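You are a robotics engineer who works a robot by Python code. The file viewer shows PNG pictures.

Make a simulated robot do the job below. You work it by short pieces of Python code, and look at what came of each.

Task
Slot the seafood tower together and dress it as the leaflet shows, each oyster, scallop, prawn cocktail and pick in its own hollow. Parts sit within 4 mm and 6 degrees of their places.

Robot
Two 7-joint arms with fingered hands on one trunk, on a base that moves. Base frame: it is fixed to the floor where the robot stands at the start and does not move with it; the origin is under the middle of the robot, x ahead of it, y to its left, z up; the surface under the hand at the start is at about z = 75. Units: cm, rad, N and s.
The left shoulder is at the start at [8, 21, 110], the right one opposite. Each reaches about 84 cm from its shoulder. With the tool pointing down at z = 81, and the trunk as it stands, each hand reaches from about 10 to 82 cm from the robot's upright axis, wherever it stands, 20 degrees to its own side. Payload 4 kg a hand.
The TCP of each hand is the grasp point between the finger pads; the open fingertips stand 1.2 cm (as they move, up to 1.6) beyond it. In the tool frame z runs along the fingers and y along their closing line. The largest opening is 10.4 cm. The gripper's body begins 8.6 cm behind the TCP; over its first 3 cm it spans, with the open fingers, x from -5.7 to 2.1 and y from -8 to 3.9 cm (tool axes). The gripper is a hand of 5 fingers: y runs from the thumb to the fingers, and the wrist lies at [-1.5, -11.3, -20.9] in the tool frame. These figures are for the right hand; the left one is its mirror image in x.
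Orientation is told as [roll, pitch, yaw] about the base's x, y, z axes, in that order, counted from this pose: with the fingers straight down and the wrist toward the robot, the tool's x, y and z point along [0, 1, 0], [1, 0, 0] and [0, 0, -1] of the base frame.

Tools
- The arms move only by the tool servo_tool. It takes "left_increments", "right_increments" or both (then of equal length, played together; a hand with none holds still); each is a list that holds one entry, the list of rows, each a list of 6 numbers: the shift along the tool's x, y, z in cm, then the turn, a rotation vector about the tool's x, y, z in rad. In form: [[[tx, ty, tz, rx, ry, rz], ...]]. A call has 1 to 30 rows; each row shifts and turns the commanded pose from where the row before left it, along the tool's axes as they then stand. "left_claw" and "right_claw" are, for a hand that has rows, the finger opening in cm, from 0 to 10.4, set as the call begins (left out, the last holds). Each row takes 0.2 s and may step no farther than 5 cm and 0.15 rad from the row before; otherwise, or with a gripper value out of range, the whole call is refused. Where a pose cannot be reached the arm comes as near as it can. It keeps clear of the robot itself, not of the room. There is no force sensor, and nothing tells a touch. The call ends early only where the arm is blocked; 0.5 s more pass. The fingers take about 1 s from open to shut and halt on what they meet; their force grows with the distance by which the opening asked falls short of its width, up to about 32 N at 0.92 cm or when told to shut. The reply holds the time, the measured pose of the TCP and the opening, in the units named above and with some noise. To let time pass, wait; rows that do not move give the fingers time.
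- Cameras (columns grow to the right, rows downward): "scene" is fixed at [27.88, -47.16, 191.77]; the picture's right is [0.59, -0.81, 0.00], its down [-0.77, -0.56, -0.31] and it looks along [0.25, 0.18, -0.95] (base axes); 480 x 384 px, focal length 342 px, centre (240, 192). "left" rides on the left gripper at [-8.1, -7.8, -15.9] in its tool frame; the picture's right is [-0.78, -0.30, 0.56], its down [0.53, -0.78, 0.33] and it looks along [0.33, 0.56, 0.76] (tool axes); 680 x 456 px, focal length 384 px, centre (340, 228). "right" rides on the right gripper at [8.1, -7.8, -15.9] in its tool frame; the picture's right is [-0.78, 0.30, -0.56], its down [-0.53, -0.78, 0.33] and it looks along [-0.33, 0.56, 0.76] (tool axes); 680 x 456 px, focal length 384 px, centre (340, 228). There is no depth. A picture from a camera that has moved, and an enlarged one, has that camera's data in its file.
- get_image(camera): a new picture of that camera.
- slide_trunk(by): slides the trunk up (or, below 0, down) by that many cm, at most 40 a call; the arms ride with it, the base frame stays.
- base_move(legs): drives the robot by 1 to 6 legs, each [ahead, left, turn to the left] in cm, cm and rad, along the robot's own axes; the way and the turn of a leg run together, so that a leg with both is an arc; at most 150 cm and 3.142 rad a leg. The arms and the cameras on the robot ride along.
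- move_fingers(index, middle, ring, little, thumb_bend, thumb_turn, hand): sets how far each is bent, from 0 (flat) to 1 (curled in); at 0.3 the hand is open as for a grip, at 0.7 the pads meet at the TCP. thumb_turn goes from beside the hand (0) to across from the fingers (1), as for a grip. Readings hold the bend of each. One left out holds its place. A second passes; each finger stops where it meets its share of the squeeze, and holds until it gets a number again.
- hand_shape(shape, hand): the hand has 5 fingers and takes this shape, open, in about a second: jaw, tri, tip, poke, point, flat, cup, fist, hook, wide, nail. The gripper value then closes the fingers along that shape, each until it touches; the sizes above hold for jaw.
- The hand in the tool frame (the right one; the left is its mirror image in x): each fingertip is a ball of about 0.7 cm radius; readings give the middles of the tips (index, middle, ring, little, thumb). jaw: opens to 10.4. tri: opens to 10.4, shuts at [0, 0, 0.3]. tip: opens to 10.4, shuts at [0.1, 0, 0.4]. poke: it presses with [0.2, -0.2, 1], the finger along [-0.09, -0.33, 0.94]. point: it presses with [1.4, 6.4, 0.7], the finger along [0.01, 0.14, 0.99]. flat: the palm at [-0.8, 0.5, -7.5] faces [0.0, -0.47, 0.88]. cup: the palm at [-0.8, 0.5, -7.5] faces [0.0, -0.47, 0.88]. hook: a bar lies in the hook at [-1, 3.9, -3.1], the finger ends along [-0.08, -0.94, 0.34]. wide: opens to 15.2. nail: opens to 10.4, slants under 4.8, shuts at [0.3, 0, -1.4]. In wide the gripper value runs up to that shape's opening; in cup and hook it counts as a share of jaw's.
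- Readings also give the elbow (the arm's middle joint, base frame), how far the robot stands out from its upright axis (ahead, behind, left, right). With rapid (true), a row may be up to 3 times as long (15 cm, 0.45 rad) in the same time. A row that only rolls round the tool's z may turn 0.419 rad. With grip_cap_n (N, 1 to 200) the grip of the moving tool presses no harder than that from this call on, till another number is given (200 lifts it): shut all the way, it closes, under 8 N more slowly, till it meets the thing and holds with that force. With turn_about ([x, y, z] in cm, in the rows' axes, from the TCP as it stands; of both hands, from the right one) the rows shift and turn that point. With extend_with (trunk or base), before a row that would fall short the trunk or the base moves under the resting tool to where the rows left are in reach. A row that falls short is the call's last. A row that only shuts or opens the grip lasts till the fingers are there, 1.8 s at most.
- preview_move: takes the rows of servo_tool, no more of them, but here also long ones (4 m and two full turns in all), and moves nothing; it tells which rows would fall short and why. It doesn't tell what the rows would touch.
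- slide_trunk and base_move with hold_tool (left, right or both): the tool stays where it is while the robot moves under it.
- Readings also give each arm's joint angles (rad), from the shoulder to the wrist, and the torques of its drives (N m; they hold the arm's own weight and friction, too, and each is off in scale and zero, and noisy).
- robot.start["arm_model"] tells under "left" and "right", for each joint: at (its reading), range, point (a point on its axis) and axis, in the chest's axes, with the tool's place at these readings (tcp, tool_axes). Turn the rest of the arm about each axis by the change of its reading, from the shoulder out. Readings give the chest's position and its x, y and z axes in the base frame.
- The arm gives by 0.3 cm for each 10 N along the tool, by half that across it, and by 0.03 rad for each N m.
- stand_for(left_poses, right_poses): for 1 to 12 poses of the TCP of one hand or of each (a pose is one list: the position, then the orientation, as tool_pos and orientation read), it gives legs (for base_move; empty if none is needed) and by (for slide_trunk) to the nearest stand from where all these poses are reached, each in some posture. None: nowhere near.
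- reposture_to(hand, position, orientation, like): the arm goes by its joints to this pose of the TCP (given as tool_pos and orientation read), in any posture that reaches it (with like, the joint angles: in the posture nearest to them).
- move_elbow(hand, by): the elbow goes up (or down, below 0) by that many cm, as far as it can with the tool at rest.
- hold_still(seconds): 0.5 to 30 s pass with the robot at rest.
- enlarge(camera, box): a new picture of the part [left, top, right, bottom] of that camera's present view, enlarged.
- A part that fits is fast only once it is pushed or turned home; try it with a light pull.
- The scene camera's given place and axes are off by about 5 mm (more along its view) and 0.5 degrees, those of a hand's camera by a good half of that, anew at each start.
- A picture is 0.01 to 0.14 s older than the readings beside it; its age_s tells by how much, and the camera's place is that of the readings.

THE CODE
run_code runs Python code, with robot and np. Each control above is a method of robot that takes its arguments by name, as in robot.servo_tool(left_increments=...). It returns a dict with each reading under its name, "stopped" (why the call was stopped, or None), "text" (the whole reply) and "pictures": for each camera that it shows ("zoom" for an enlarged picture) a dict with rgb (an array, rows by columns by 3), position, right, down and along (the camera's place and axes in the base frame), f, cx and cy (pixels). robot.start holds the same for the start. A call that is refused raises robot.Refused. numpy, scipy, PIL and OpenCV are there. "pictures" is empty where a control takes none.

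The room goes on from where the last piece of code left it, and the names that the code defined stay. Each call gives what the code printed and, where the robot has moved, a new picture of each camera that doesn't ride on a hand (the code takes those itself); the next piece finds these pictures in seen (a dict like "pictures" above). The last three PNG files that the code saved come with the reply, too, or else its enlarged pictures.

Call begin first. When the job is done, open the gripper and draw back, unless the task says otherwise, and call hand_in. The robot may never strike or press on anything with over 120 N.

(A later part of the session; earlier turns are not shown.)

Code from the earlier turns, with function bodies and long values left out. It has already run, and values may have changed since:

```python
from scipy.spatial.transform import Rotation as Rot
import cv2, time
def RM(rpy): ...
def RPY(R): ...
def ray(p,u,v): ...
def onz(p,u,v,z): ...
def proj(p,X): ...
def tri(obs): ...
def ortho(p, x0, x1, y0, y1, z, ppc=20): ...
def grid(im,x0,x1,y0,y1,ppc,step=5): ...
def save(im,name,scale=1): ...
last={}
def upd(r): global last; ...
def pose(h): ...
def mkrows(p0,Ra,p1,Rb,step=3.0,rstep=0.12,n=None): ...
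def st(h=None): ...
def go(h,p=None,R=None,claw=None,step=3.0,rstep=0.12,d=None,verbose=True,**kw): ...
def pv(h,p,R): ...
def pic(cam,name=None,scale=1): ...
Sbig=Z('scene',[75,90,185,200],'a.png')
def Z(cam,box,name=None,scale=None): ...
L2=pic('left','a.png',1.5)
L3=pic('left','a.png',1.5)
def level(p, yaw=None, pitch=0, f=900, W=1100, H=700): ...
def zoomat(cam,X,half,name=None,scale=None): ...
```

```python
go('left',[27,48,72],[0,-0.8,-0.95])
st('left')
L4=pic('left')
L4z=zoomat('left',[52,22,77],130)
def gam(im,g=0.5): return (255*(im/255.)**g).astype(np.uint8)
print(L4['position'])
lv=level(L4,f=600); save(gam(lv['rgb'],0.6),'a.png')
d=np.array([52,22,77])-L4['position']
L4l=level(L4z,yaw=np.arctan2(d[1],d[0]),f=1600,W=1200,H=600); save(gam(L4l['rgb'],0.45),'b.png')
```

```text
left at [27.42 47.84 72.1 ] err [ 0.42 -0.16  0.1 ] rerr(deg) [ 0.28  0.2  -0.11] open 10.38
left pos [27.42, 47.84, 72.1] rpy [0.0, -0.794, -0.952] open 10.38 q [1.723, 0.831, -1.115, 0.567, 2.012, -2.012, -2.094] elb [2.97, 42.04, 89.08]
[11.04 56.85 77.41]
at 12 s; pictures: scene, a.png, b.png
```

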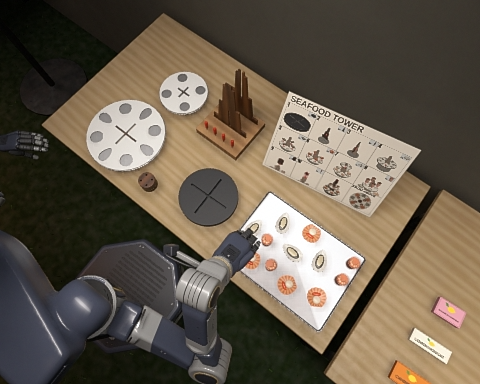

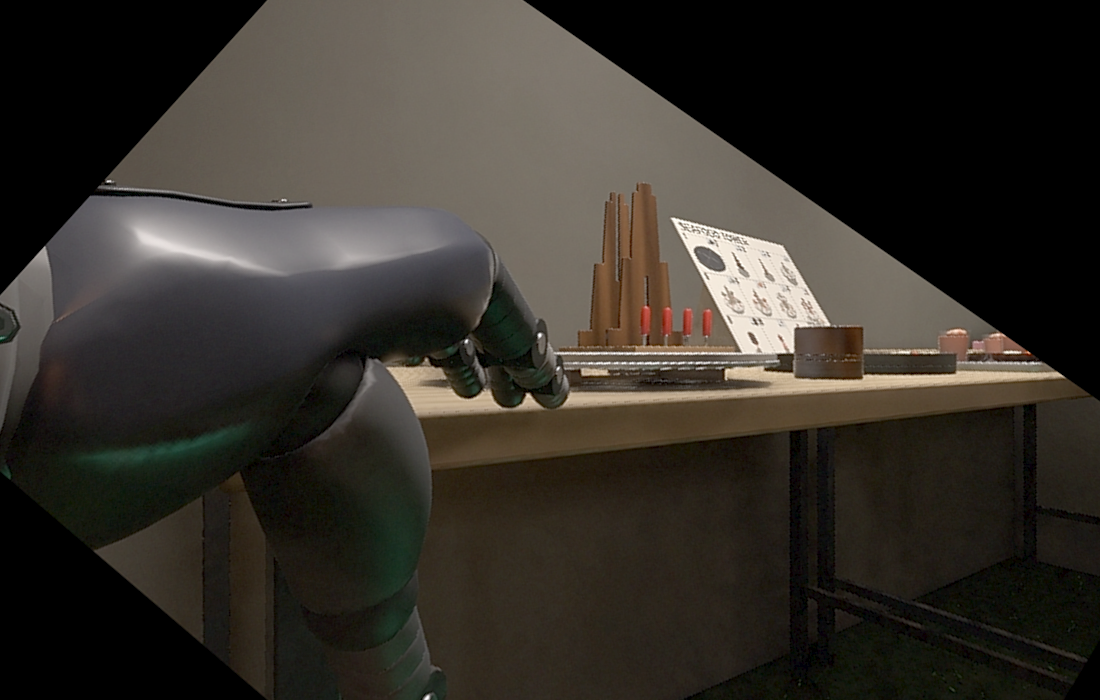

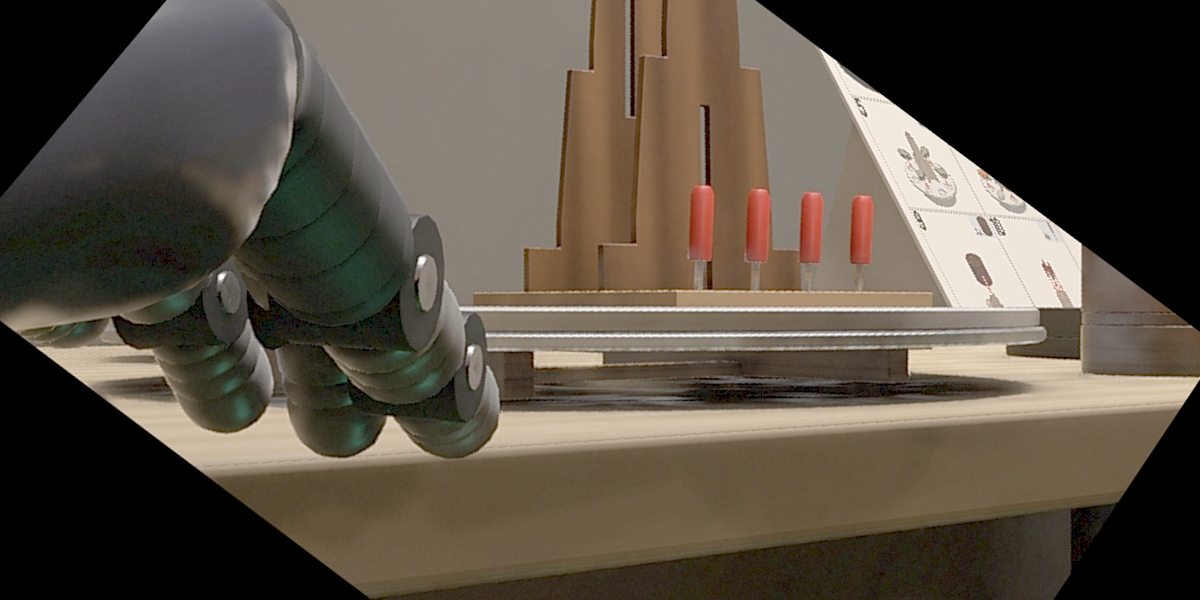

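```python
go('left',[27,48,95],[0,-0.6,-0.7])
go('left',[42,25,105],[0,0,0])
for i in range(5):
    r=upd(robot.hold_still(seconds=0.5)); p=pic('left')
    print(r['left_tool_pos'],r['left_orientation'],r['right_tool_pos'],r['right_orientation'],np.round(p['position'],3).tolist(),np.round(p['along'],4).tolist())
r=robot.get_image(camera='left'); print(r.keys(), r['pictures']['left'].keys())
import os; print(os.listdir('.'))
```

```text
left at [27.25 48.06 78.74] err [  0.25   0.06 -16.26] rerr(deg) [ -6.28  -5.32 -10.43] open 10.38
left at [ 41.68  24.99 105.03] err [-0.32 -0.01  0.03] rerr(deg) [ 0.   -0.17  0.11] open 10.38
[41.68, 24.97, 105.05] [0.0, -0.005, 0.001] [36.14, -37.64, 103.55] [-0.002, 0.002, 0.0] [33.86, 16.84, 120.88] [0.5584, 0.3363, -0.7583]
[41.68, 24.97, 105.04] [0.002, -0.005, 0.001] [36.14, -37.64, 103.54] [-0.002, 0.002, 0.0] [33.86, 16.84, 120.88] [0.5582, 0.3363, -0.7584]
[41.69, 24.97, 105.04] [0.002, -0.005, 0.001] [36.14, -37.64, 103.54] [-0.002, 0.002, 0.0] [33.86, 16.84, 120.88] [0.5582, 0.3363, -0.7584]
[41.69, 24.97, 105.04] [0.002, -0.005, 0.001] [36.14, -37.64, 103.54] [-0.002, 0.002, 0.0] [33.86, 16.84, 120.88] [0.5583, 0.3363, -0.7584]
[41.69, 24.97, 105.04] [0.002, -0.005, 0.001] [36.14, -37.64, 103.54] [-0.002, 0.002, 0.0] [33.86, 16.84, 120.88] [0.5583, 0.3363, -0.7584]
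dict_keys(['stopped', 'text', 'taken', 'pictures']) dict_keys(['position', 'right', 'down', 'along', 'f', 'cx', 'cy', 'age_s', 'rgb'])
['now.json', '.link', '.new', 'a.png', '.mark', 'c.png', '.shown', 'printed.txt', 'pics', 'b.png']
at 18 s; pictures: scene
```

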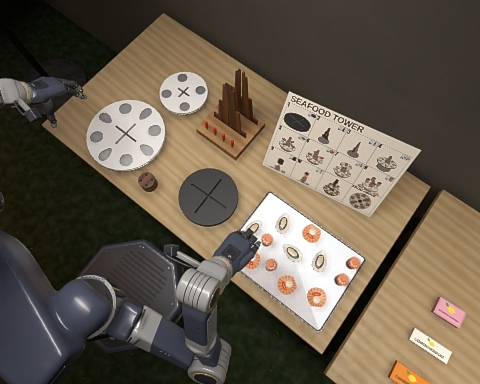

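```python
for d in [[0,0,0],[0,0,0],[0.3,0,0],[0.3,0,0],[-0.3,0,0],[-0.3,0,0],[0,0.3,0],[0,0.3,0],[0,-0.3,0],[0,-0.3,0],[0,4,0],[0,-4,0],[4,0,0],[-4,0,0],[0,0,0]]:
    r=upd(robot.servo_tool(left_increments=[[d+[0,0,0]]])); p=pic('left')
    print(d,r['time_s'],r['left_tool_pos'],r['left_orientation'],np.round(p['position'],3).tolist(),r['chest position'],r['robot x, y, heading'])
```

```text
[0, 0, 0] 18.7 [41.69, 24.97, 105.04] [0.002, -0.005, 0.001] [33.86, 16.84, 120.88] [0.23, -0.12, 110.47] [-0.04, 0.14, -0.001]
[0, 0, 0] 19.0 [41.69, 24.97, 105.04] [0.002, -0.005, 0.001] [33.86, 16.84, 120.88] [0.23, -0.12, 110.47] [-0.04, 0.14, -0.001]
[0.3, 0, 0] 19.6 [41.74, 25.14, 105.09] [0.002, -0.005, 0.001] [33.81, 16.92, 120.82] [0.23, -0.12, 110.47] [-0.04, 0.14, -0.001]
[0.3, 0, 0] 20.1 [41.78, 25.43, 104.92] [0.0, -0.005, 0.002] [33.74, 17.26, 120.8] [0.23, -0.12, 110.47] [-0.04, 0.14, -0.001]
[-0.3, 0, 0] 20.6 [41.82, 25.14, 104.92] [0.002, -0.005, 0.001] [33.93, 17.03, 120.91] [0.24, -0.13, 110.47] [-0.04, 0.14, -0.001]
[-0.3, 0, 0] 21.4 [41.85, 24.77, 105.08] [0.002, -0.005, 0.001] [33.94, 16.56, 120.73] [0.23, -0.12, 110.47] [-0.04, 0.14, -0.001]
[0, 0.3, 0] 21.9 [42.17, 24.84, 105.08] [0.0, -0.005, 0.001] [34.32, 16.45, 120.84] [0.25, -0.12, 110.47] [-0.04, 0.14, -0.001]
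[0, 0.3, 0] 22.5 [42.38, 24.71, 105.04] [0.002, -0.005, 0.001] [34.61, 16.5, 120.88] [0.25, -0.13, 110.47] [-0.04, 0.14, -0.001]
[0, -0.3, 0] 22.9 [42.19, 24.63, 104.97] [0.0, -0.005, 0.002] [34.24, 16.47, 120.87] [0.23, -0.12, 110.47] [-0.04, 0.14, -0.001]
[0, -0.3, 0] 23.4 [41.85, 24.5, 104.84] [0.002, -0.005, 0.001] [34.04, 16.26, 120.73] [0.23, -0.12, 110.47] [-0.04, 0.14, -0.001]
[0, 4, 0] 24.8 [45.79, 24.83, 104.92] [0.007, -0.003, 0.002] [38.01, 16.74, 120.82] [0.16, -0.09, 110.34] [-0.04, 0.14, -0.001]
[0, -4, 0] 25.5 [42.04, 24.85, 105.23] [0.005, -0.006, 0.002] [34.07, 16.64, 121.12] [0.04, -0.03, 110.22] [-0.05, 0.14, -0.001]
[4, 0, 0] 26.7 [41.86, 29.19, 105.48] [0.005, -0.004, 0.002] [33.89, 20.83, 121.22] [0.15, 0.04, 110.38] [-0.04, 0.14, -0.001]
[-4, 0, 0] 27.9 [41.73, 24.8, 105.19] [0.007, -0.004, 0.001] [34.03, 16.53, 120.91] [0.18, 0.02, 110.38] [-0.04, 0.14, -0.001]
[0, 0, 0] 28.2 [41.72, 24.82, 105.19] [0.005, -0.003, 0.002] [34.01, 16.56, 120.92] [0.16, 0.04, 110.38] [-0.04, 0.14, -0.001]
at 28 s; pictures: scene
```

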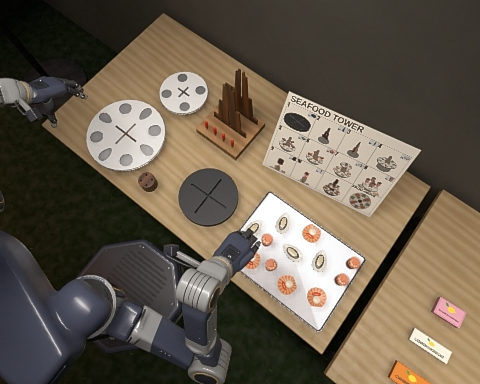

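```python
cmd={h:pose(h) for h in ['left','right']}
class Short(Exception): pass
def sync(h=None):
    for k in ([h] if h else ['left','right']): cmd[k]=pose(k)
def toR(R):
    R=np.array(R,float)
    return RM(R) if R.shape==(3,) else R
def go(h,p=None,R=None,claw=None,step=3.0,rstep=0.12,d=None,verbose=True,tol=0.8,blend=0.3,n=None,**kw):
    p0,Ra=cmd[h]
    if p is None: p=p0
    p=np.array(p,float)
    if d is not None: p=p+np.array(d,float)
    R=Ra if R is None else toR(R)
    rows=mkrows(p0,Ra,p,R,step,rstep,n)
    r=None
    while rows:
        a={h+'_increments':[rows[:30]]}; rows=rows[30:]
        if claw is not None: a[h+'_claw']=claw
        r=upd(robot.servo_tool(**a,**kw))
        if r['stopped'] or 'short' in r['text'] or 'not reach' in r['text']: break
    p1,Rb=pose(h)
    e=p1-p; er=Rot.from_matrix(Rb@R.T).as_rotvec()
    if verbose: print(h,'at',p1,'err',e,'rerr',np.degrees(er),'open',last[h+'_opening'])
    if r['stopped'] or np.linalg.norm(e)>tol or np.linalg.norm(er)>max(0.04,tol*0.04):
        sync(h); print(r['text']); raise Short('%s stopped=%s err=%s'%(h,r['stopped'],e))
    big=np.linalg.norm(p-p0)>3
    b=blend if big else 0
    cmd[h]=(p+b*e,Rot.from_rotvec(b*er).as_matrix()@R)
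    return r
def pv(h,p,R,short=True):
    p0,Ra=cmd[h]; R=toR(R)
    rows=mkrows(p0,Ra,p,R,5,0.15)
    if len(rows)>30: rows=mkrows(p0,Ra,p,R,n=30)
    r=robot.preview_move(**{h+'_increments':[rows]})
    ok=r['text'].startswith('every row is in reach')
    if not ok or not short: print(h,np.array(p),RPY(R),r['text'])
    return ok
def pic(cam,name=None,scale=1):
    r=robot.get_image(camera=cam); p=r['pictures'][cam]; p['cam']=cam
    if cam!='scene': p['tcp']=pose(cam); p['cmd']=cmd[cam]
    if name: save(p['rgb'],name,scale)
    return p
def montage(ims,name,cols=3,scale=0.6):
    ims=[cv2.resize(i,None,fx=scale,fy=scale,interpolation=cv2.INTER_AREA) for i in ims]
    while len(ims)%cols: ims.append(np.zeros_like(ims[0]))
    save(np.vstack([np.hstack(ims[i:i+cols]) for i in range(0,len(ims),cols)]),name)
CAL=[]
for p,R in [([48,10,108],[0,0,-0.5]),([55,0,108],[0,-0.2,-0.9]),([55,-5,108],[0,-0.4,-1.3]),([52,-10,106],[0,-0.5,-0.7]),([52,-5,106],[0.4,-0.3,-0.3]),([52,0,106],[-0.4,-0.3,-0.4]),([50,0,106],[0,-0.3,0.3]),([50,0,106],[0,0,-0.2])]:
    if pv('left',p,R):
        go('left',p,R); CAL.append(pic('left'))
montage([c['rgb'] for c in CAL],'a.png')
```

```text
left at [ 48.24   9.94 108.04] err [ 0.24 -0.06  0.04] rerr [-0.05  0.03 -0.23] open 10.39
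left at [ 55.22  -0.16 107.85] err [ 0.22 -0.16 -0.15] rerr [ 0.19 -0.06 -0.08] open 10.39
left at [ 55.23  -5.08 107.84] err [ 0.23 -0.08 -0.16] rerr [ 0.    0.   -0.06] open 10.39
left at [ 51.95 -10.11 105.86] err [-0.05 -0.11 -0.14] rerr [-0.11 -0.28  0.23] open 10.39
left at [ 52.01  -5.12 105.93] err [ 0.01 -0.12 -0.07] rerr [-0.16  0.05  0.12] open 10.39
left at [ 51.96   0.12 105.87] err [-0.04  0.12 -0.13] rerr [-0.1   0.04  0.2 ] open 10.39
left at [ 50.     0.05 105.99] err [ 0.    0.05 -0.01] rerr [0.18 0.17 0.12] open 10.39
left at [ 49.95  -0.03 105.91] err [-0.05 -0.03 -0.09] rerr [0.19 0.08 0.11] open 10.39
at 42 s; pictures: scene, a.png
```

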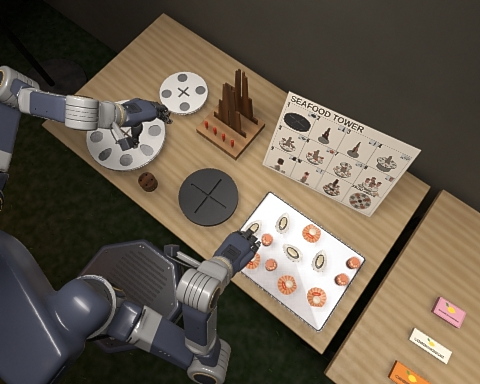

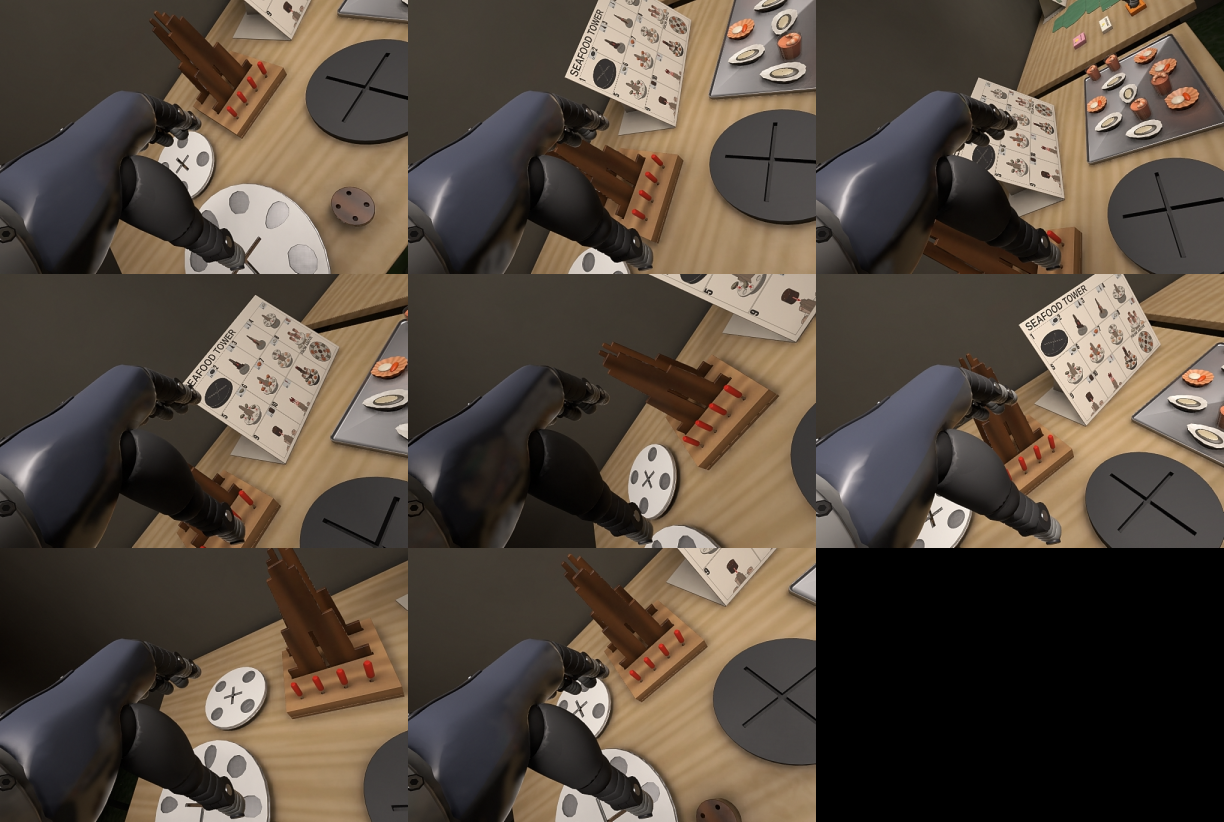

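```python
for p,R in [([48,8,100],[0,0,0.3]),([45,18,100],[0,0,0]),([50,22,100],[0,0,-0.6]),([55,28,100],[0,-0.2,-1.3]),([45,22,95],[0,-0.6,-0.8]),([42,32,105],[0,0,-0.3])]:
    if pv('left',p,R):
        go('left',p,R); CAL.append(pic('left'))
n0=len(CAL)
for p,R in [([42,-37,104],[0,0,0]),([48,-30,106],[0,-0.3,-0.3]),([50,-28,106],[0,0,0.5]),([52,-25,106],[0,-0.2,1.1]),([52,-20,106],[0,-0.4,1.4]),([52,-22,106],[0,-0.5,0.6]),([52,-22,106],[0.4,-0.3,0.4]),([52,-22,106],[-0.4,-0.3,0.3]),([50,-15,106],[0,-0.2,0.8]),([48,-25,104],[0,-0.1,0.1])]:
    if pv('right',p,R):
        go('right',p,R); CAL.append(pic('right'))
montage([c['rgb'] for c in CAL[8:n0]],'a.png')
montage([c['rgb'] for c in CAL[n0:]],'b.png')
```

```text
left at [47.97  8.06 99.91] err [-0.03  0.06 -0.09] rerr [-0.14  0.08 -0.06] open 10.39
left at [ 45.12  17.96 100.14] err [ 0.12 -0.04  0.14] rerr [ 0.17  0.17 -0.23] open 10.39
left at [49.86 21.97 99.91] err [-0.14 -0.03 -0.09] rerr [-0.24 -0.04 -0.11] open 10.39
left at [ 54.92  28.02 100.12] err [-0.08  0.02  0.12] rerr [-0.07  0.04  0.16] open 10.39
left at [44.99 21.96 94.94] err [-0.01 -0.04 -0.06] rerr [0.12 0.05 0.15] open 10.39
left at [ 41.65  32.16 104.81] err [-0.35  0.16 -0.19] rerr [ 0.13 -0.16 -0.11] open 10.39
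right at [ 41.99 -37.05 104.31] err [-0.01 -0.05  0.31] rerr [-0.11  0.11  0.  ] open 10.37
right at [ 47.96 -29.76 106.01] err [-0.04  0.24  0.01] rerr [ 0.33 -0.22  0.18] open 10.37
right at [ 49.93 -27.95 106.2 ] err [-0.07  0.05  0.2 ] rerr [-0.22 -0.19 -0.  ] open 10.37
right at [ 51.98 -25.06 106.1 ] err [-0.02 -0.06  0.1 ] rerr [ 0.18 -0.15  0.16] open 10.37
right at [ 52.09 -20.28 105.89] err [ 0.09 -0.28 -0.11] rerr [ 0.05  0.26 -0.35] open 10.37
right at [ 51.88 -21.99 106.26] err [-0.12  0.01  0.26] rerr [ 0.19 -0.28 -0.11] open 10.37
right at [ 51.93 -21.98 106.24] err [-0.07  0.02  0.24] rerr [0.2  0.09 0.13] open 10.37
right at [ 51.94 -21.81 106.1 ] err [-0.06  0.19  0.1 ] rerr [ 0.12 -0.02  0.09] open 10.37
right at [ 49.98 -15.02 106.11] err [-0.02 -0.02  0.11] rerr [ 0.12  0.04 -0.09] open 10.37
right at [ 47.99 -24.77 103.95] err [-0.01  0.23 -0.05] rerr [-0.06  0.05 -0.01] open 10.37
at 69 s; pictures: scene, a.png, b.png
```

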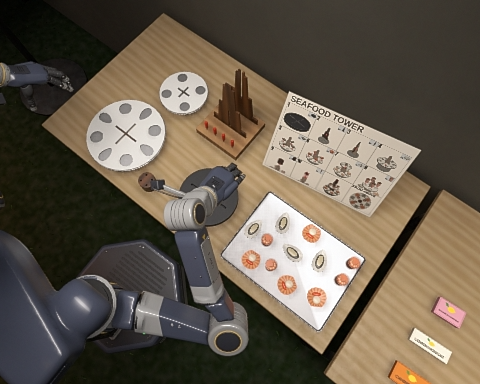

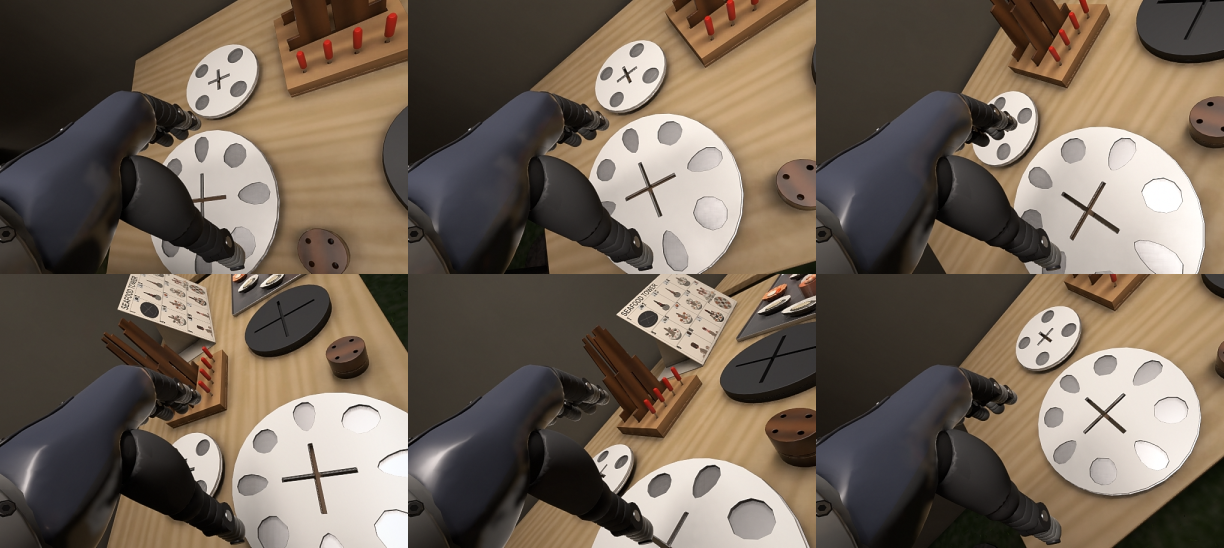

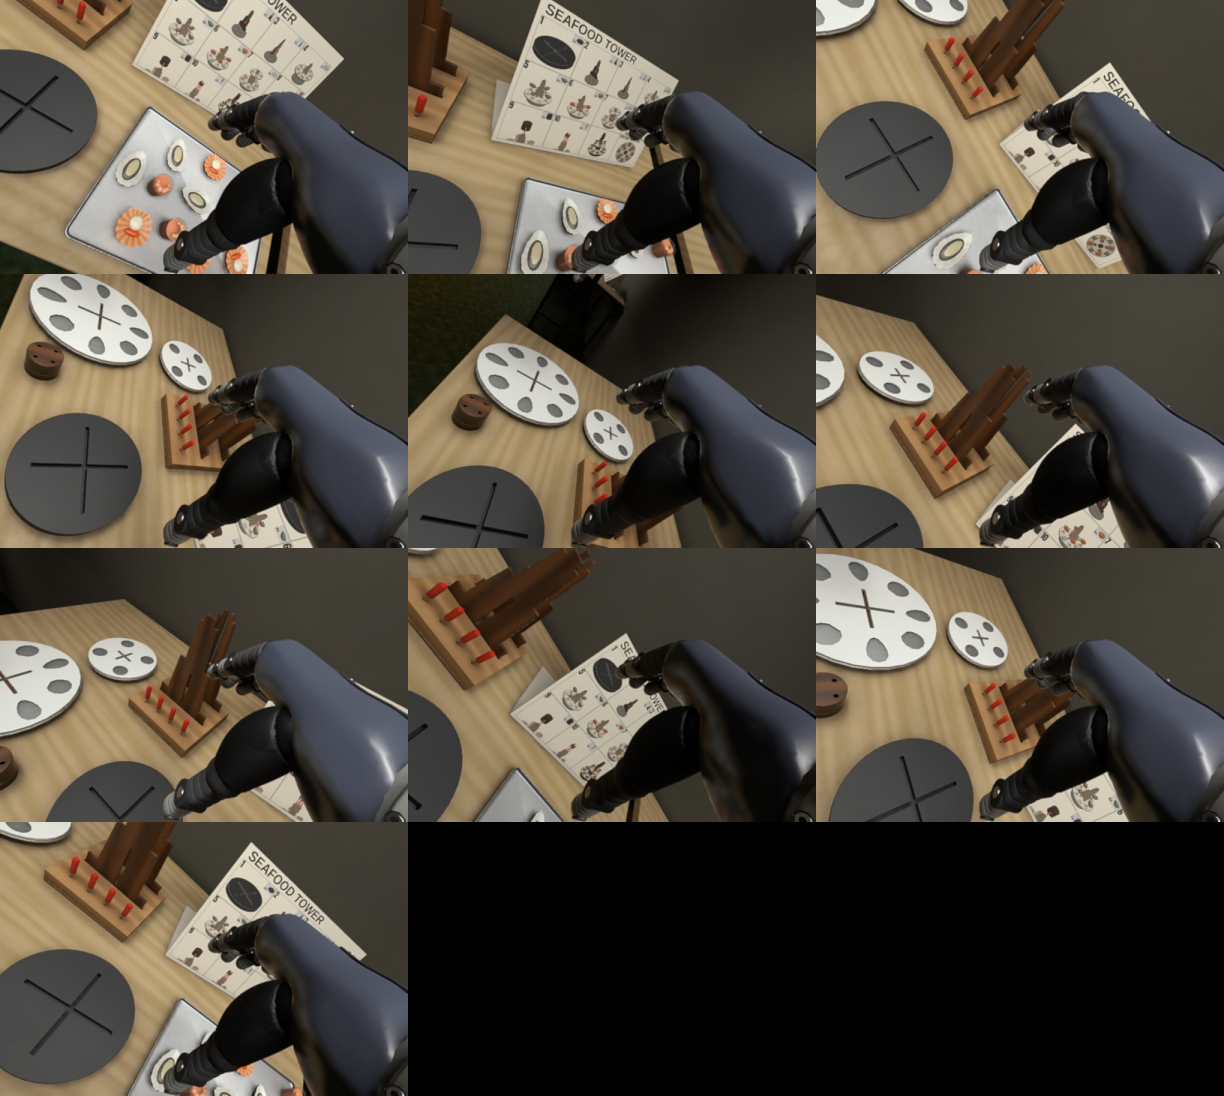

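```python
import pickle
pickle.dump(CAL,open('cal.pkl','wb'))
def og(p,cx,cy,half,z,ppc,step=5): return grid(ortho(p,cx-half,cx+half,cy-half,cy+half,z,ppc),cx-half,cx+half,cy-half,cy+half,ppc,step)
montage([og(CAL[i],51.5,22,16,77.4,18) for i in [13,9,17,22]],'a.png',2,1)
montage([og(CAL[i],50.5,-17,12,77,24) for i in [0,1,16,23]],'b.png',2,1)
montage([og(CAL[i],78.5,17,11,77.4,26) for i in [8,9,17,19]],'c.png',2,1)
```

```text
at 69 s; pictures: a.png, b.png, c.png
```

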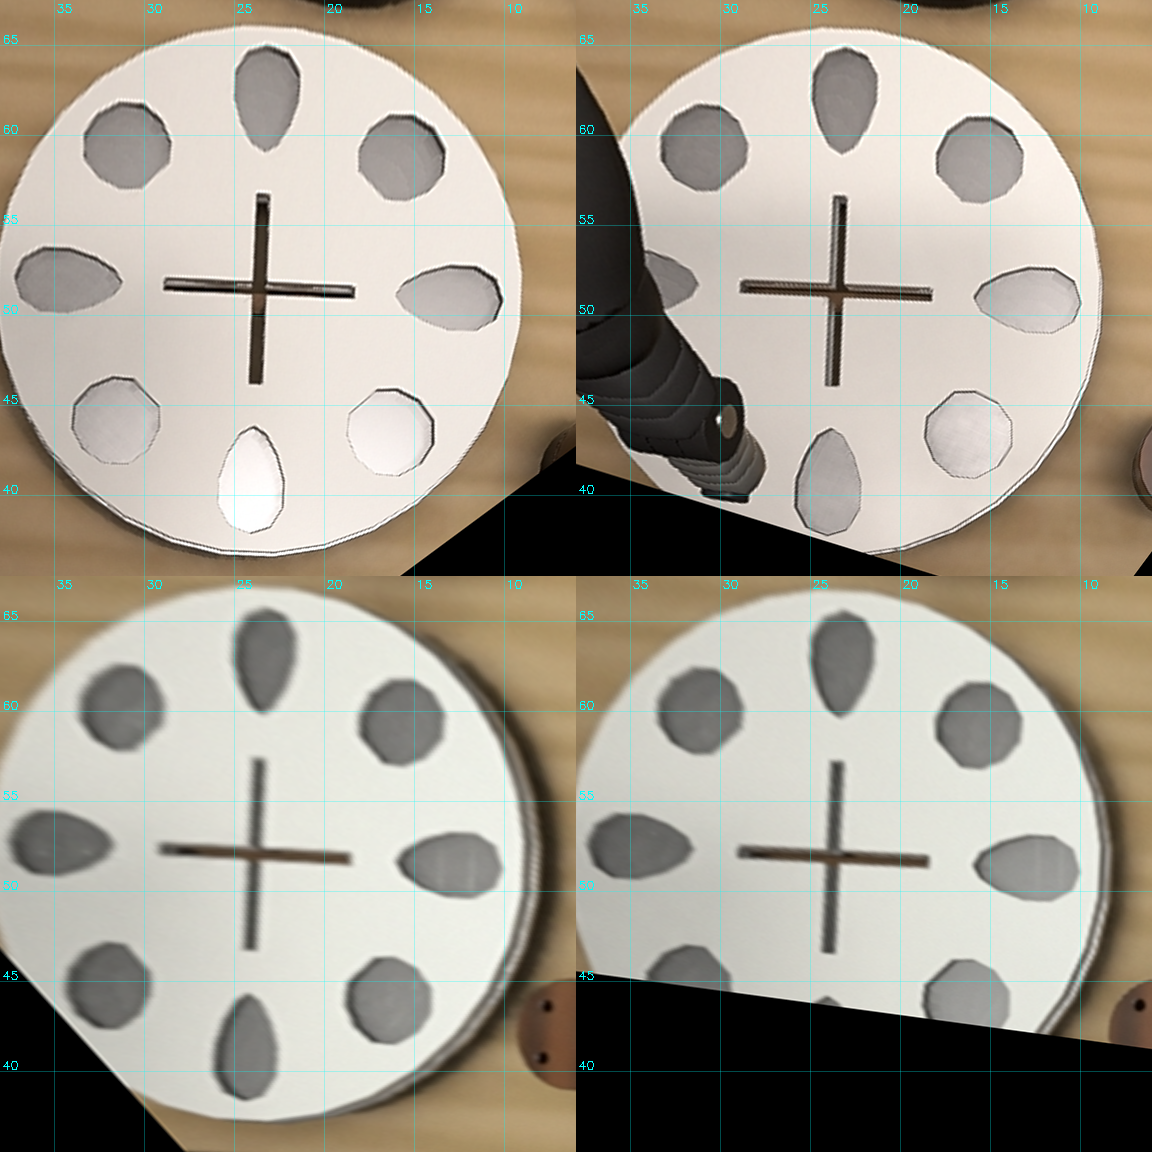

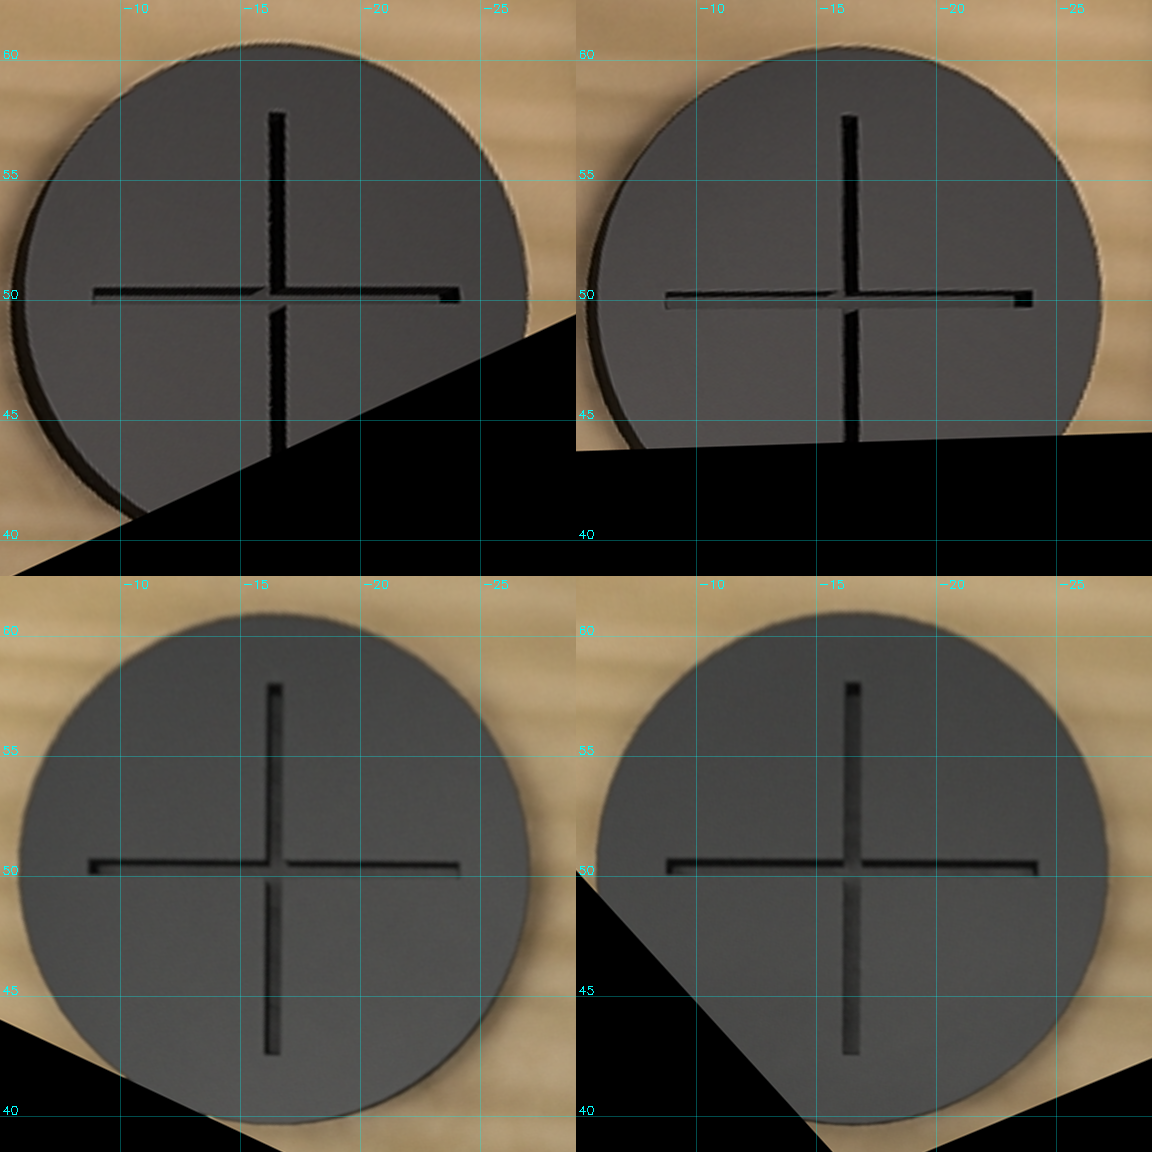

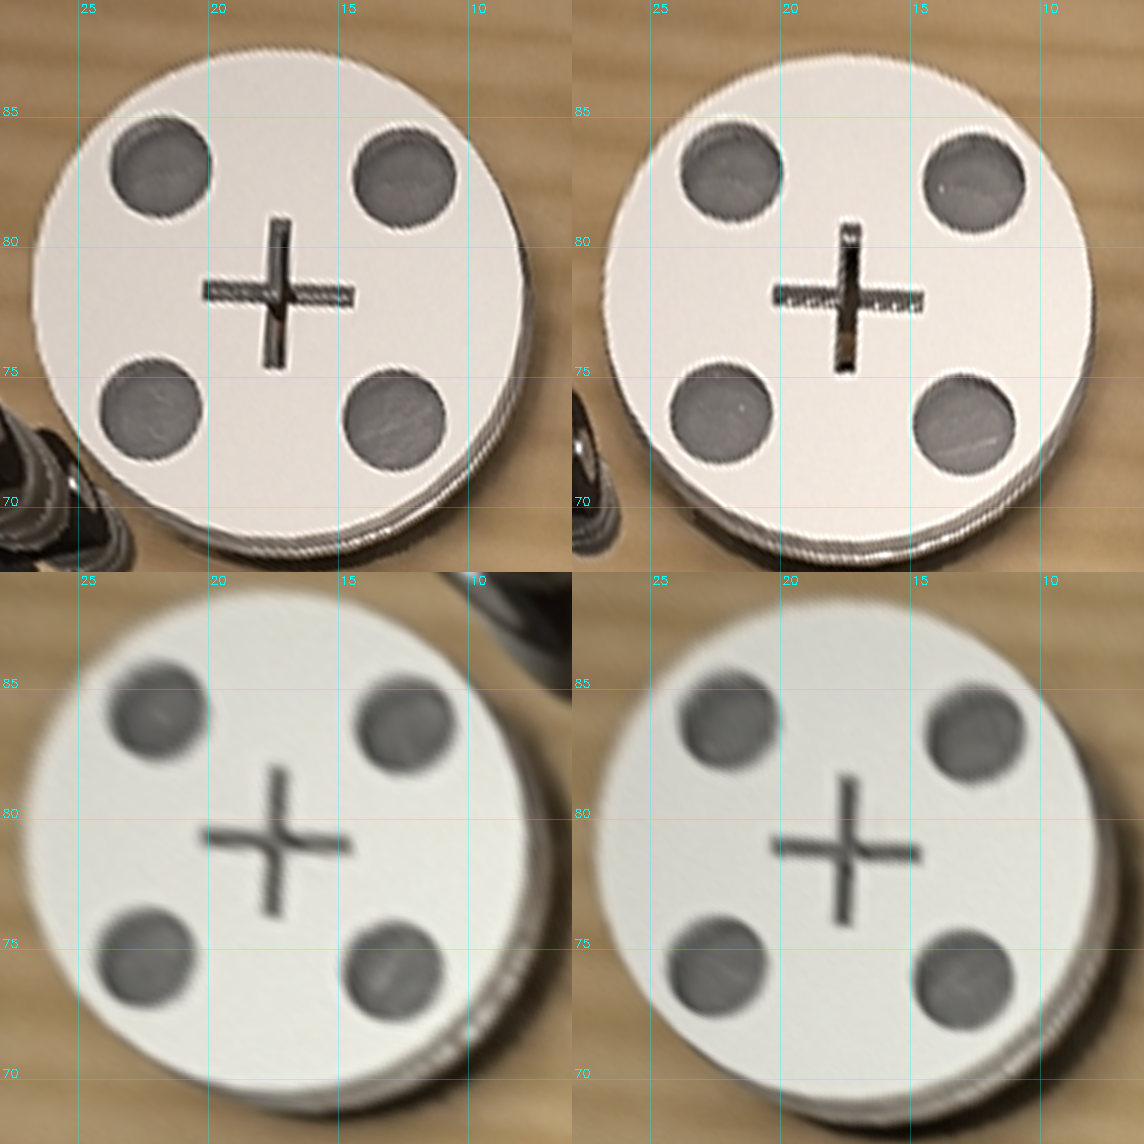

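```python
from scipy.optimize import least_squares
from scipy.ndimage import map_coordinates, gaussian_filter
from scipy.sparse import lil_matrix
def circ(cx,cy,r,n,sg=1):
    a=np.arange(n)*2*np.pi/n+0.01; N=np.stack([np.cos(a),np.sin(a)],1); return np.array([cx,cy])+r*N,sg*N
def cross(hl,hw,n=8):
    P=[];N=[]
    for k in range(4):
        a=k*np.pi/2; u=np.array([np.cos(a),np.sin(a)]); v=np.array([-u[1],u[0]])
        for t in np.linspace(hw+0.5,hl-0.4,n):
            for s in (1,-1): P.append(u*t+s*hw*v); N.append(-s*v)
        P.append(u*hl);N.append(-u)
    return np.array(P),np.array(N)
def place(parts,q):
    P=np.vstack([a for a,b in parts]);N=np.vstack([b for a,b in parts])
    c,s=np.cos(q[3]),np.sin(q[3]);M=np.array([[c,-s],[s,c]])
    return np.c_[P@M.T+q[:2],np.full(len(P),q[2])],np.c_[N@M.T,np.zeros(len(P))]
def m_big(q):  # x y z a R hl hw rh rr
    return place([circ(0,0,q[4],80),cross(q[5],q[6])]+[circ(q[7]*np.cos(a),q[7]*np.sin(a),q[8],20,-1) for a in np.pi/4+np.arange(4)*np.pi/2],q)
def m_small(q):
    return place([circ(0,0,q[4],50),cross(q[5],q[6],4)]+[circ(q[7]*np.cos(a),q[7]*np.sin(a),q[8],16,-1) for a in np.pi/4+np.arange(4)*np.pi/2],q)
def m_base(q):
    return place([circ(0,0,q[4],100,-1),cross(q[5],q[6],10)],q)
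def gray(p):
    if 'g' not in p: p['g']=gaussian_filter(p['rgb'].astype(float).mean(2),0.6)
    return p['g']
def find_edges(p,X,N,w=4,thr=4,mask=None,pol=1,img=None):
    g=gray(p) if img is None else img;H,W=g.shape
    uv=proj(p,X)
    T=np.cross(N,[0,0,1.]) if N.shape[1]==3 else None
    t=proj(p,X+0.01*T)-uv; n=np.stack([t[:,1],-t[:,0]],1); n/=np.linalg.norm(n,axis=1)[:,None]
    n*=np.sign(((proj(p,X+0.01*N)-uv)*n).sum(1))[:,None]
    return search(p,uv,n,w,thr,mask,pol,g,(X-p['position'])@p['along']>3)
def search(p,uv,n,w,thr,mask,pol,g,ok):
    H,W=g.shape
    s=np.arange(-w-1,w+1.01,0.25)
    Q=uv[:,None,:]+s[None,:,None]*n[:,None,:]
    tt=np.stack([n[:,1],-n[:,0]],1)[:,None,:]
    I=sum(map_coordinates(g,[(Q+k*tt)[...,1]-.5,(Q+k*tt)[...,0]-.5],order=1,mode='nearest') for k in (-1,0,1))/3
    D=-(I[:,4:]-I[:,:-4]); sd=s[2:-2]
    D=np.abs(D) if pol==0 else D*pol
    j=D.argmax(1); ar=np.arange(len(j))
    ok=ok&(j>1)&(j<len(sd)-2)&(D[ar,j]>thr)&(uv[:,0]>w+2)&(uv[:,0]<W-w-2)&(uv[:,1]>w+2)&(uv[:,1]<H-w-2)
    j=np.clip(j,2,len(sd)-3); a,b,c=D[ar,j-2],D[ar,j],D[ar,j+2]
    off=sd[j]+0.5*np.clip(0.5*(a-c)/np.minimum(a-2*b+c,-1e-6),-1,1)
    if mask is not None:
        ii=np.clip(uv.astype(int),0,[W-1,H-1]); ok&=~mask[ii[:,1],ii[:,0]]
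    return ok,uv+off[:,None]*n,n
hm=np.zeros((456,680),np.uint8)
cv2.fillPoly(hm,[np.array([[0,250],[100,190],[190,142],[245,146],[345,190],[345,225],[300,255],[275,262],[340,340],[400,385],[420,456],[0,456]])],1)
HM={'left':hm>0,'right':hm[:,::-1]>0,'scene':None}
def campert(p,e,pivot=None):
    # e: shift and turn in base axes about pivot
    dR=Rot.from_rotvec(e[3:]).as_matrix(); pv_=p['position'] if pivot is None else pivot
    q=dict(p); q['position']=pv_+dR@(p['position']-pv_)+e[:3]
    for k in ('right','down','along'): q[k]=dR@p[k]
    return q
def cammount(p,m):
    C=np.stack([p['right'],p['down'],p['along']],1)
    return campert(p,np.r_[C@m[:3],C@m[3:]])
Sc=[Z('scene',b) for b in ([75,60,225,180],[165,160,255,232])]
for s in Sc: s['cam']='scene'
Sbig['cam']='scene'
VW=CAL+[Sc[0],Sbig]
OB={'big':[m_big,np.array([51.6,23.7,77.4,-0.04,14.5,5.25,0.36,10.7,2.4])],'small':[m_small,np.array([78.5,17.4,77.4,-0.045,9.4,2.9,0.36,6.6,1.95])],'base':[m_base,np.array([50.25,-16.5,77,0,10.55,7.65,0.35])]}
MT={c:np.zeros(6) for c in ['left','right','scene']}
EP=[np.zeros(6) for v in VW]
def vcam(i,MT,EP):
    v=VW[i]; q=cammount(v,MT[v['cam']])
    if v['cam']!='scene': q=campert(q,EP[i],v['tcp'][0])
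    return q
def BA(w,fs):
    global EP
    obs=[]
    for i,v in enumerate(VW):
        gray(v);q=vcam(i,MT,EP)
        for k,(f,x) in OB.items():
            X,N=f(x); ww=w*(2 if v['cam']=='scene' else 1)
            ok,e,n=find_edges(q,X,N,ww,4 if k=='base' else 10,HM[v['cam']])
            if ok.sum()>10: obs.append((i,k,np.where(ok)[0],e[ok],n[ok]))
    names=list(OB);o={};c=0
    for k in names: o[k]=slice(c,c+len(OB[k][1]));c+=len(OB[k][1])
    for k in MT: o[k]=slice(c,c+6);c+=6
    for i in range(len(VW)): o[i]=slice(c,c+6);c+=6
    x0=np.concatenate([OB[k][1] for k in names]+[MT[k] for k in MT]+EP)
    pr=np.concatenate([[.3]*3+[.005]*3]*2+[[.6]*3+[.009]*3]+[[.1]*3+[.002]*3]*len(VW)); c0=o['left'].start
    def res(x):
        mt={k:x[o[k]] for k in MT};ep=[x[o[i]] for i in range(len(VW))]
        cs=[vcam(i,mt,ep) for i in range(len(VW))]; Xs={k:OB[k][0](x[o[k]])[0] for k in names}
        R=[]
        for i,k,idx,e,n in obs:
            r=((proj(cs[i],Xs[k][idx])-e)*n).sum(1)/(2 if VW[i]['cam']=='scene' else 1)
            R.append(np.sign(r)*fs*np.sqrt(np.log1p((r/fs)**2))/0.8)
        return np.concatenate(R+[x[c0:]/pr])
    m=len(res(x0));Sp=lil_matrix((m,c),dtype=int);r0=0
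    for i,k,idx,e,n in obs:
        for s in (o[k],o[VW[i]['cam']],o[i]): Sp[r0:r0+len(idx),s]=1
        r0+=len(idx)
    for j in range(c-c0): Sp[r0+j,c0+j]=1
    from scipy.optimize._numdiff import approx_derivative, group_columns
    grp=group_columns(Sp.tocsr());x=x0
    for it in range(6):
        J=approx_derivative(res,x,method='2-point',abs_step=1e-6,sparsity=(Sp.tocsr(),grp)).toarray();r=res(x)
        x=x-np.linalg.solve(J.T@J+1e-6*np.eye(c),J.T@r)
    for k in names: OB[k][1]=x[o[k]]
    for k in MT: MT[k]=x[o[k]]
    EP=[x[o[i]] for i in range(len(VW))]
    r=res(x); print(w,m,'med res',np.median(np.abs(r[:r0]))*.8,'prior rms',r[r0:].std())
    return np.sqrt(np.diag(np.linalg.inv(J.T@J)))[o['left'].start:o['scene'].stop]
t=time.time()
for w,fs in [(6,3),(5,2),(3,1),(2.5,.6),(2,.5)]: sd=BA(w,fs)
print(time.time()-t)
for k in OB: print(k,np.round(OB[k][1],3).tolist())
for k in MT: print(k,np.round(MT[k],4).tolist())
print(np.round(sd,4).tolist())
print(np.array(EP)*[1,1,1,57,57,57])
```

```text
6 6667 med res 0.2851766084412681 prior rms 1.0195824055395686
5 6737 med res 0.24520073512654783 prior rms 0.8841406108439106
3 6634 med res 0.16458244330259753 prior rms 0.5882126567870011
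2.5 6602 med res 0.14290046312625507 prior rms 0.4993046443136894
2 6610 med res 0.13794471444226344 prior rms 0.48182800266848835
14.835617065429688
big [51.55, 23.375, 77.4, -0.044, 14.594, 5.302, 0.38, 10.81, 2.385]
small [78.291, 17.192, 77.413, -0.044, 9.409, 2.896, 0.385, 6.611, 1.941]
base [50.108, -16.494, 77.458, -0.0, 10.47, 7.6, 0.347]
left [-0.0586, 0.1888, 0.128, 0.0074, 0.0024, -0.0021]
right [-0.0423, -0.0856, 0.4151, 0.0, -0.0053, -0.0065]
scene [-0.2263, 0.464, 0.0701, 0.0051, -0.0042, 0.0027]
[0.0832, 0.0695, 0.0709, 0.0011, 0.0011, 0.0011, 0.0806, 0.0774, 0.0754, 0.0012, 0.0012, 0.0011, 0.247, 0.2731, 0.2351, 0.002, 0.0019, 0.0015]
[[-0.02  0.09  0.07 -0.02 -0.01 -0.06]
 [ 0.09 -0.02  0.04 -0.07 -0.08 -0.  ]
 [ 0.01 -0.05 -0.   -0.08  0.01  0.03]
 [ 0.05  0.11  0.11  0.05 -0.09 -0.01]
 [ 0.03 -0.02 -0.06 -0.09  0.05  0.03]
 [-0.02 -0.05  0.03 -0.09 -0.   -0.07]
 [-0.   -0.03  0.05 -0.02  0.04  0.04]
 [-0.02 -0.08 -0.04  0.04  0.    0.01]
 [-0.02  0.01 -0.01 -0.03  0.12 -0.04]
 [ 0.05 -0.04 -0.02 -0.04 -0.05  0.01]
 [-0.02  0.09 -0.01  0.03 -0.02 -0.04]
 [ 0.04  0.03 -0.04  0.06 -0.04  0.07]
 [-0.06 -0.02 -0.03 -0.01  0.01  0.03]
 [-0.02 -0.04 -0.05 -0.05  0.   -0.02]
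 [ 0.03  0.01 -0.    0.02 -0.06 -0.01]
 [-0.01 -0.01 -0.   -0.   -0.02 -0.04]
 [ 0.01  0.01 -0.03  0.02 -0.04  0.05]
 [-0.04  0.17 -0.04 -0.03  0.03  0.07]
 [ 0.02 -0.05 -0.03 -0.13  0.05 -0.03]
 [-0.05 -0.03  0.05 -0.01  0.01 -0.03]
 [ 0.04  0.04  0.05 -0.08 -0.09  0.03]
 [-0.01 -0.08  0.08 -0.05 -0.02 -0.02]
 [ 0.   -0.05  0.    0.01  0.09  0.04]
 [-0.07 -0.01 -0.08  0.06 -0.03 -0.04]
 [ 0.    0.    0.    0.    0.    0.  ]
 [ 0.    0.    0.    0.    0.    0.  ]]
at 69 s; pictures: 157_zoom.png, 158_zoom.png
```

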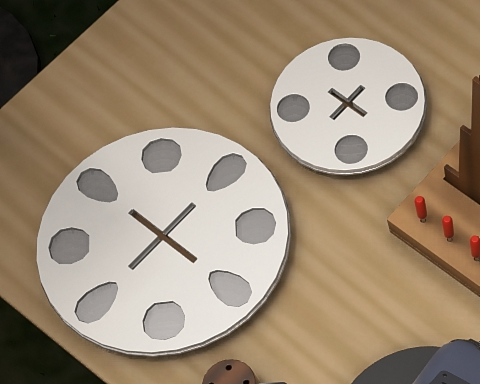

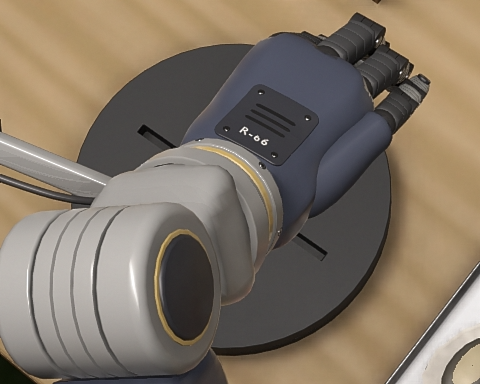

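```python
def fix(p,cam):
    p['cam']=cam
    q=cammount(p,MT[cam])
    if cam!='scene': q['tcp']=pose(cam); q['cmd']=cmd[cam]
    return q
def pic(cam,name=None,scale=1):
    p=fix(robot.get_image(camera=cam)['pictures'][cam],cam)
    if name: save(p['rgb'],name,scale)
    return p
def Z(cam,box,name=None,scale=None):
    z=fix(robot.enlarge(camera=cam,box=[int(round(b)) for b in box])['pictures']['zoom'],cam)
    if scale is None: scale=2 if cam=='scene' else 1.5
    if name: save(z['rgb'],name,scale)
    return z
def zoomat(cam,X,half,name=None,scale=None):
    p=pic(cam); u,v=proj(p,X); H,W=p['rgb'].shape[:2]
    hw=half;hh=half*H/W
    u=np.clip(u,hw,W-hw);v=np.clip(v,hh,H-hh)
    return Z(cam,[u-hw,v-hh,u+hw,v+hh],name,scale)
CV=[vcam(i,MT,EP) for i in range(len(VW))]
def plane(p,O,U,V,u0,u1,v0,v1,ppc,step=1,g=1.0,lab=True):
    # picture right = U, up = V
    W=int((u1-u0)*ppc);H=int((v1-v0)*ppc)
    us=u0+(np.arange(W)+.5)/ppc;vs=v1-(np.arange(H)+.5)/ppc
    X=np.array(O,float)+us[None,:,None]*np.array(U,float)+vs[:,None,None]*np.array(V,float)
    uv=proj(p,X).astype(np.float32)-.5
    im=cv2.remap(p['rgb'],uv[...,0],uv[...,1],cv2.INTER_CUBIC)
    if g!=1: im=gam(im,g)
    if step:
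        ov=im.copy()
        for u in np.arange(np.ceil(u0/step)*step,u1,step): cv2.line(ov,(int((u-u0)*ppc),0),(int((u-u0)*ppc),H),(0,255,255),1)
        for v in np.arange(np.ceil(v0/step)*step,v1,step): cv2.line(ov,(0,int((v1-v)*ppc)),(W,int((v1-v)*ppc)),(0,255,255),1)
        im=cv2.addWeighted(ov,.22,im,.78,0)
        if lab:
            for u in np.arange(np.ceil(u0/step)*step,u1,step): cv2.putText(im,'%g'%round(u,2),(int((u-u0)*ppc)+1,10),0,.33,(0,255,255),1)
            for v in np.arange(np.ceil(v0/step)*step,v1,step): cv2.putText(im,'%g'%round(v,2),(1,int((v1-v)*ppc)-1),0,.33,(0,255,255),1)
    return im
montage([og(CV[i],77,-6.5,12,78.0,24,2) for i in [1,6,19,23]],'a.png',2,1)
TA=-0.044; TX=np.array([np.cos(TA),np.sin(TA),0]);TY=np.array([-np.sin(TA),np.cos(TA),0]);EZ=np.array([0,0,1.])
montage([plane(CV[i],[76,-6.5,0],-TY,EZ,-10,10,76,106,20,2,0.7) for i in [6,4,19]],'b.png',3,1)
```

```text
at 69 s; pictures: a.png, b.png
```

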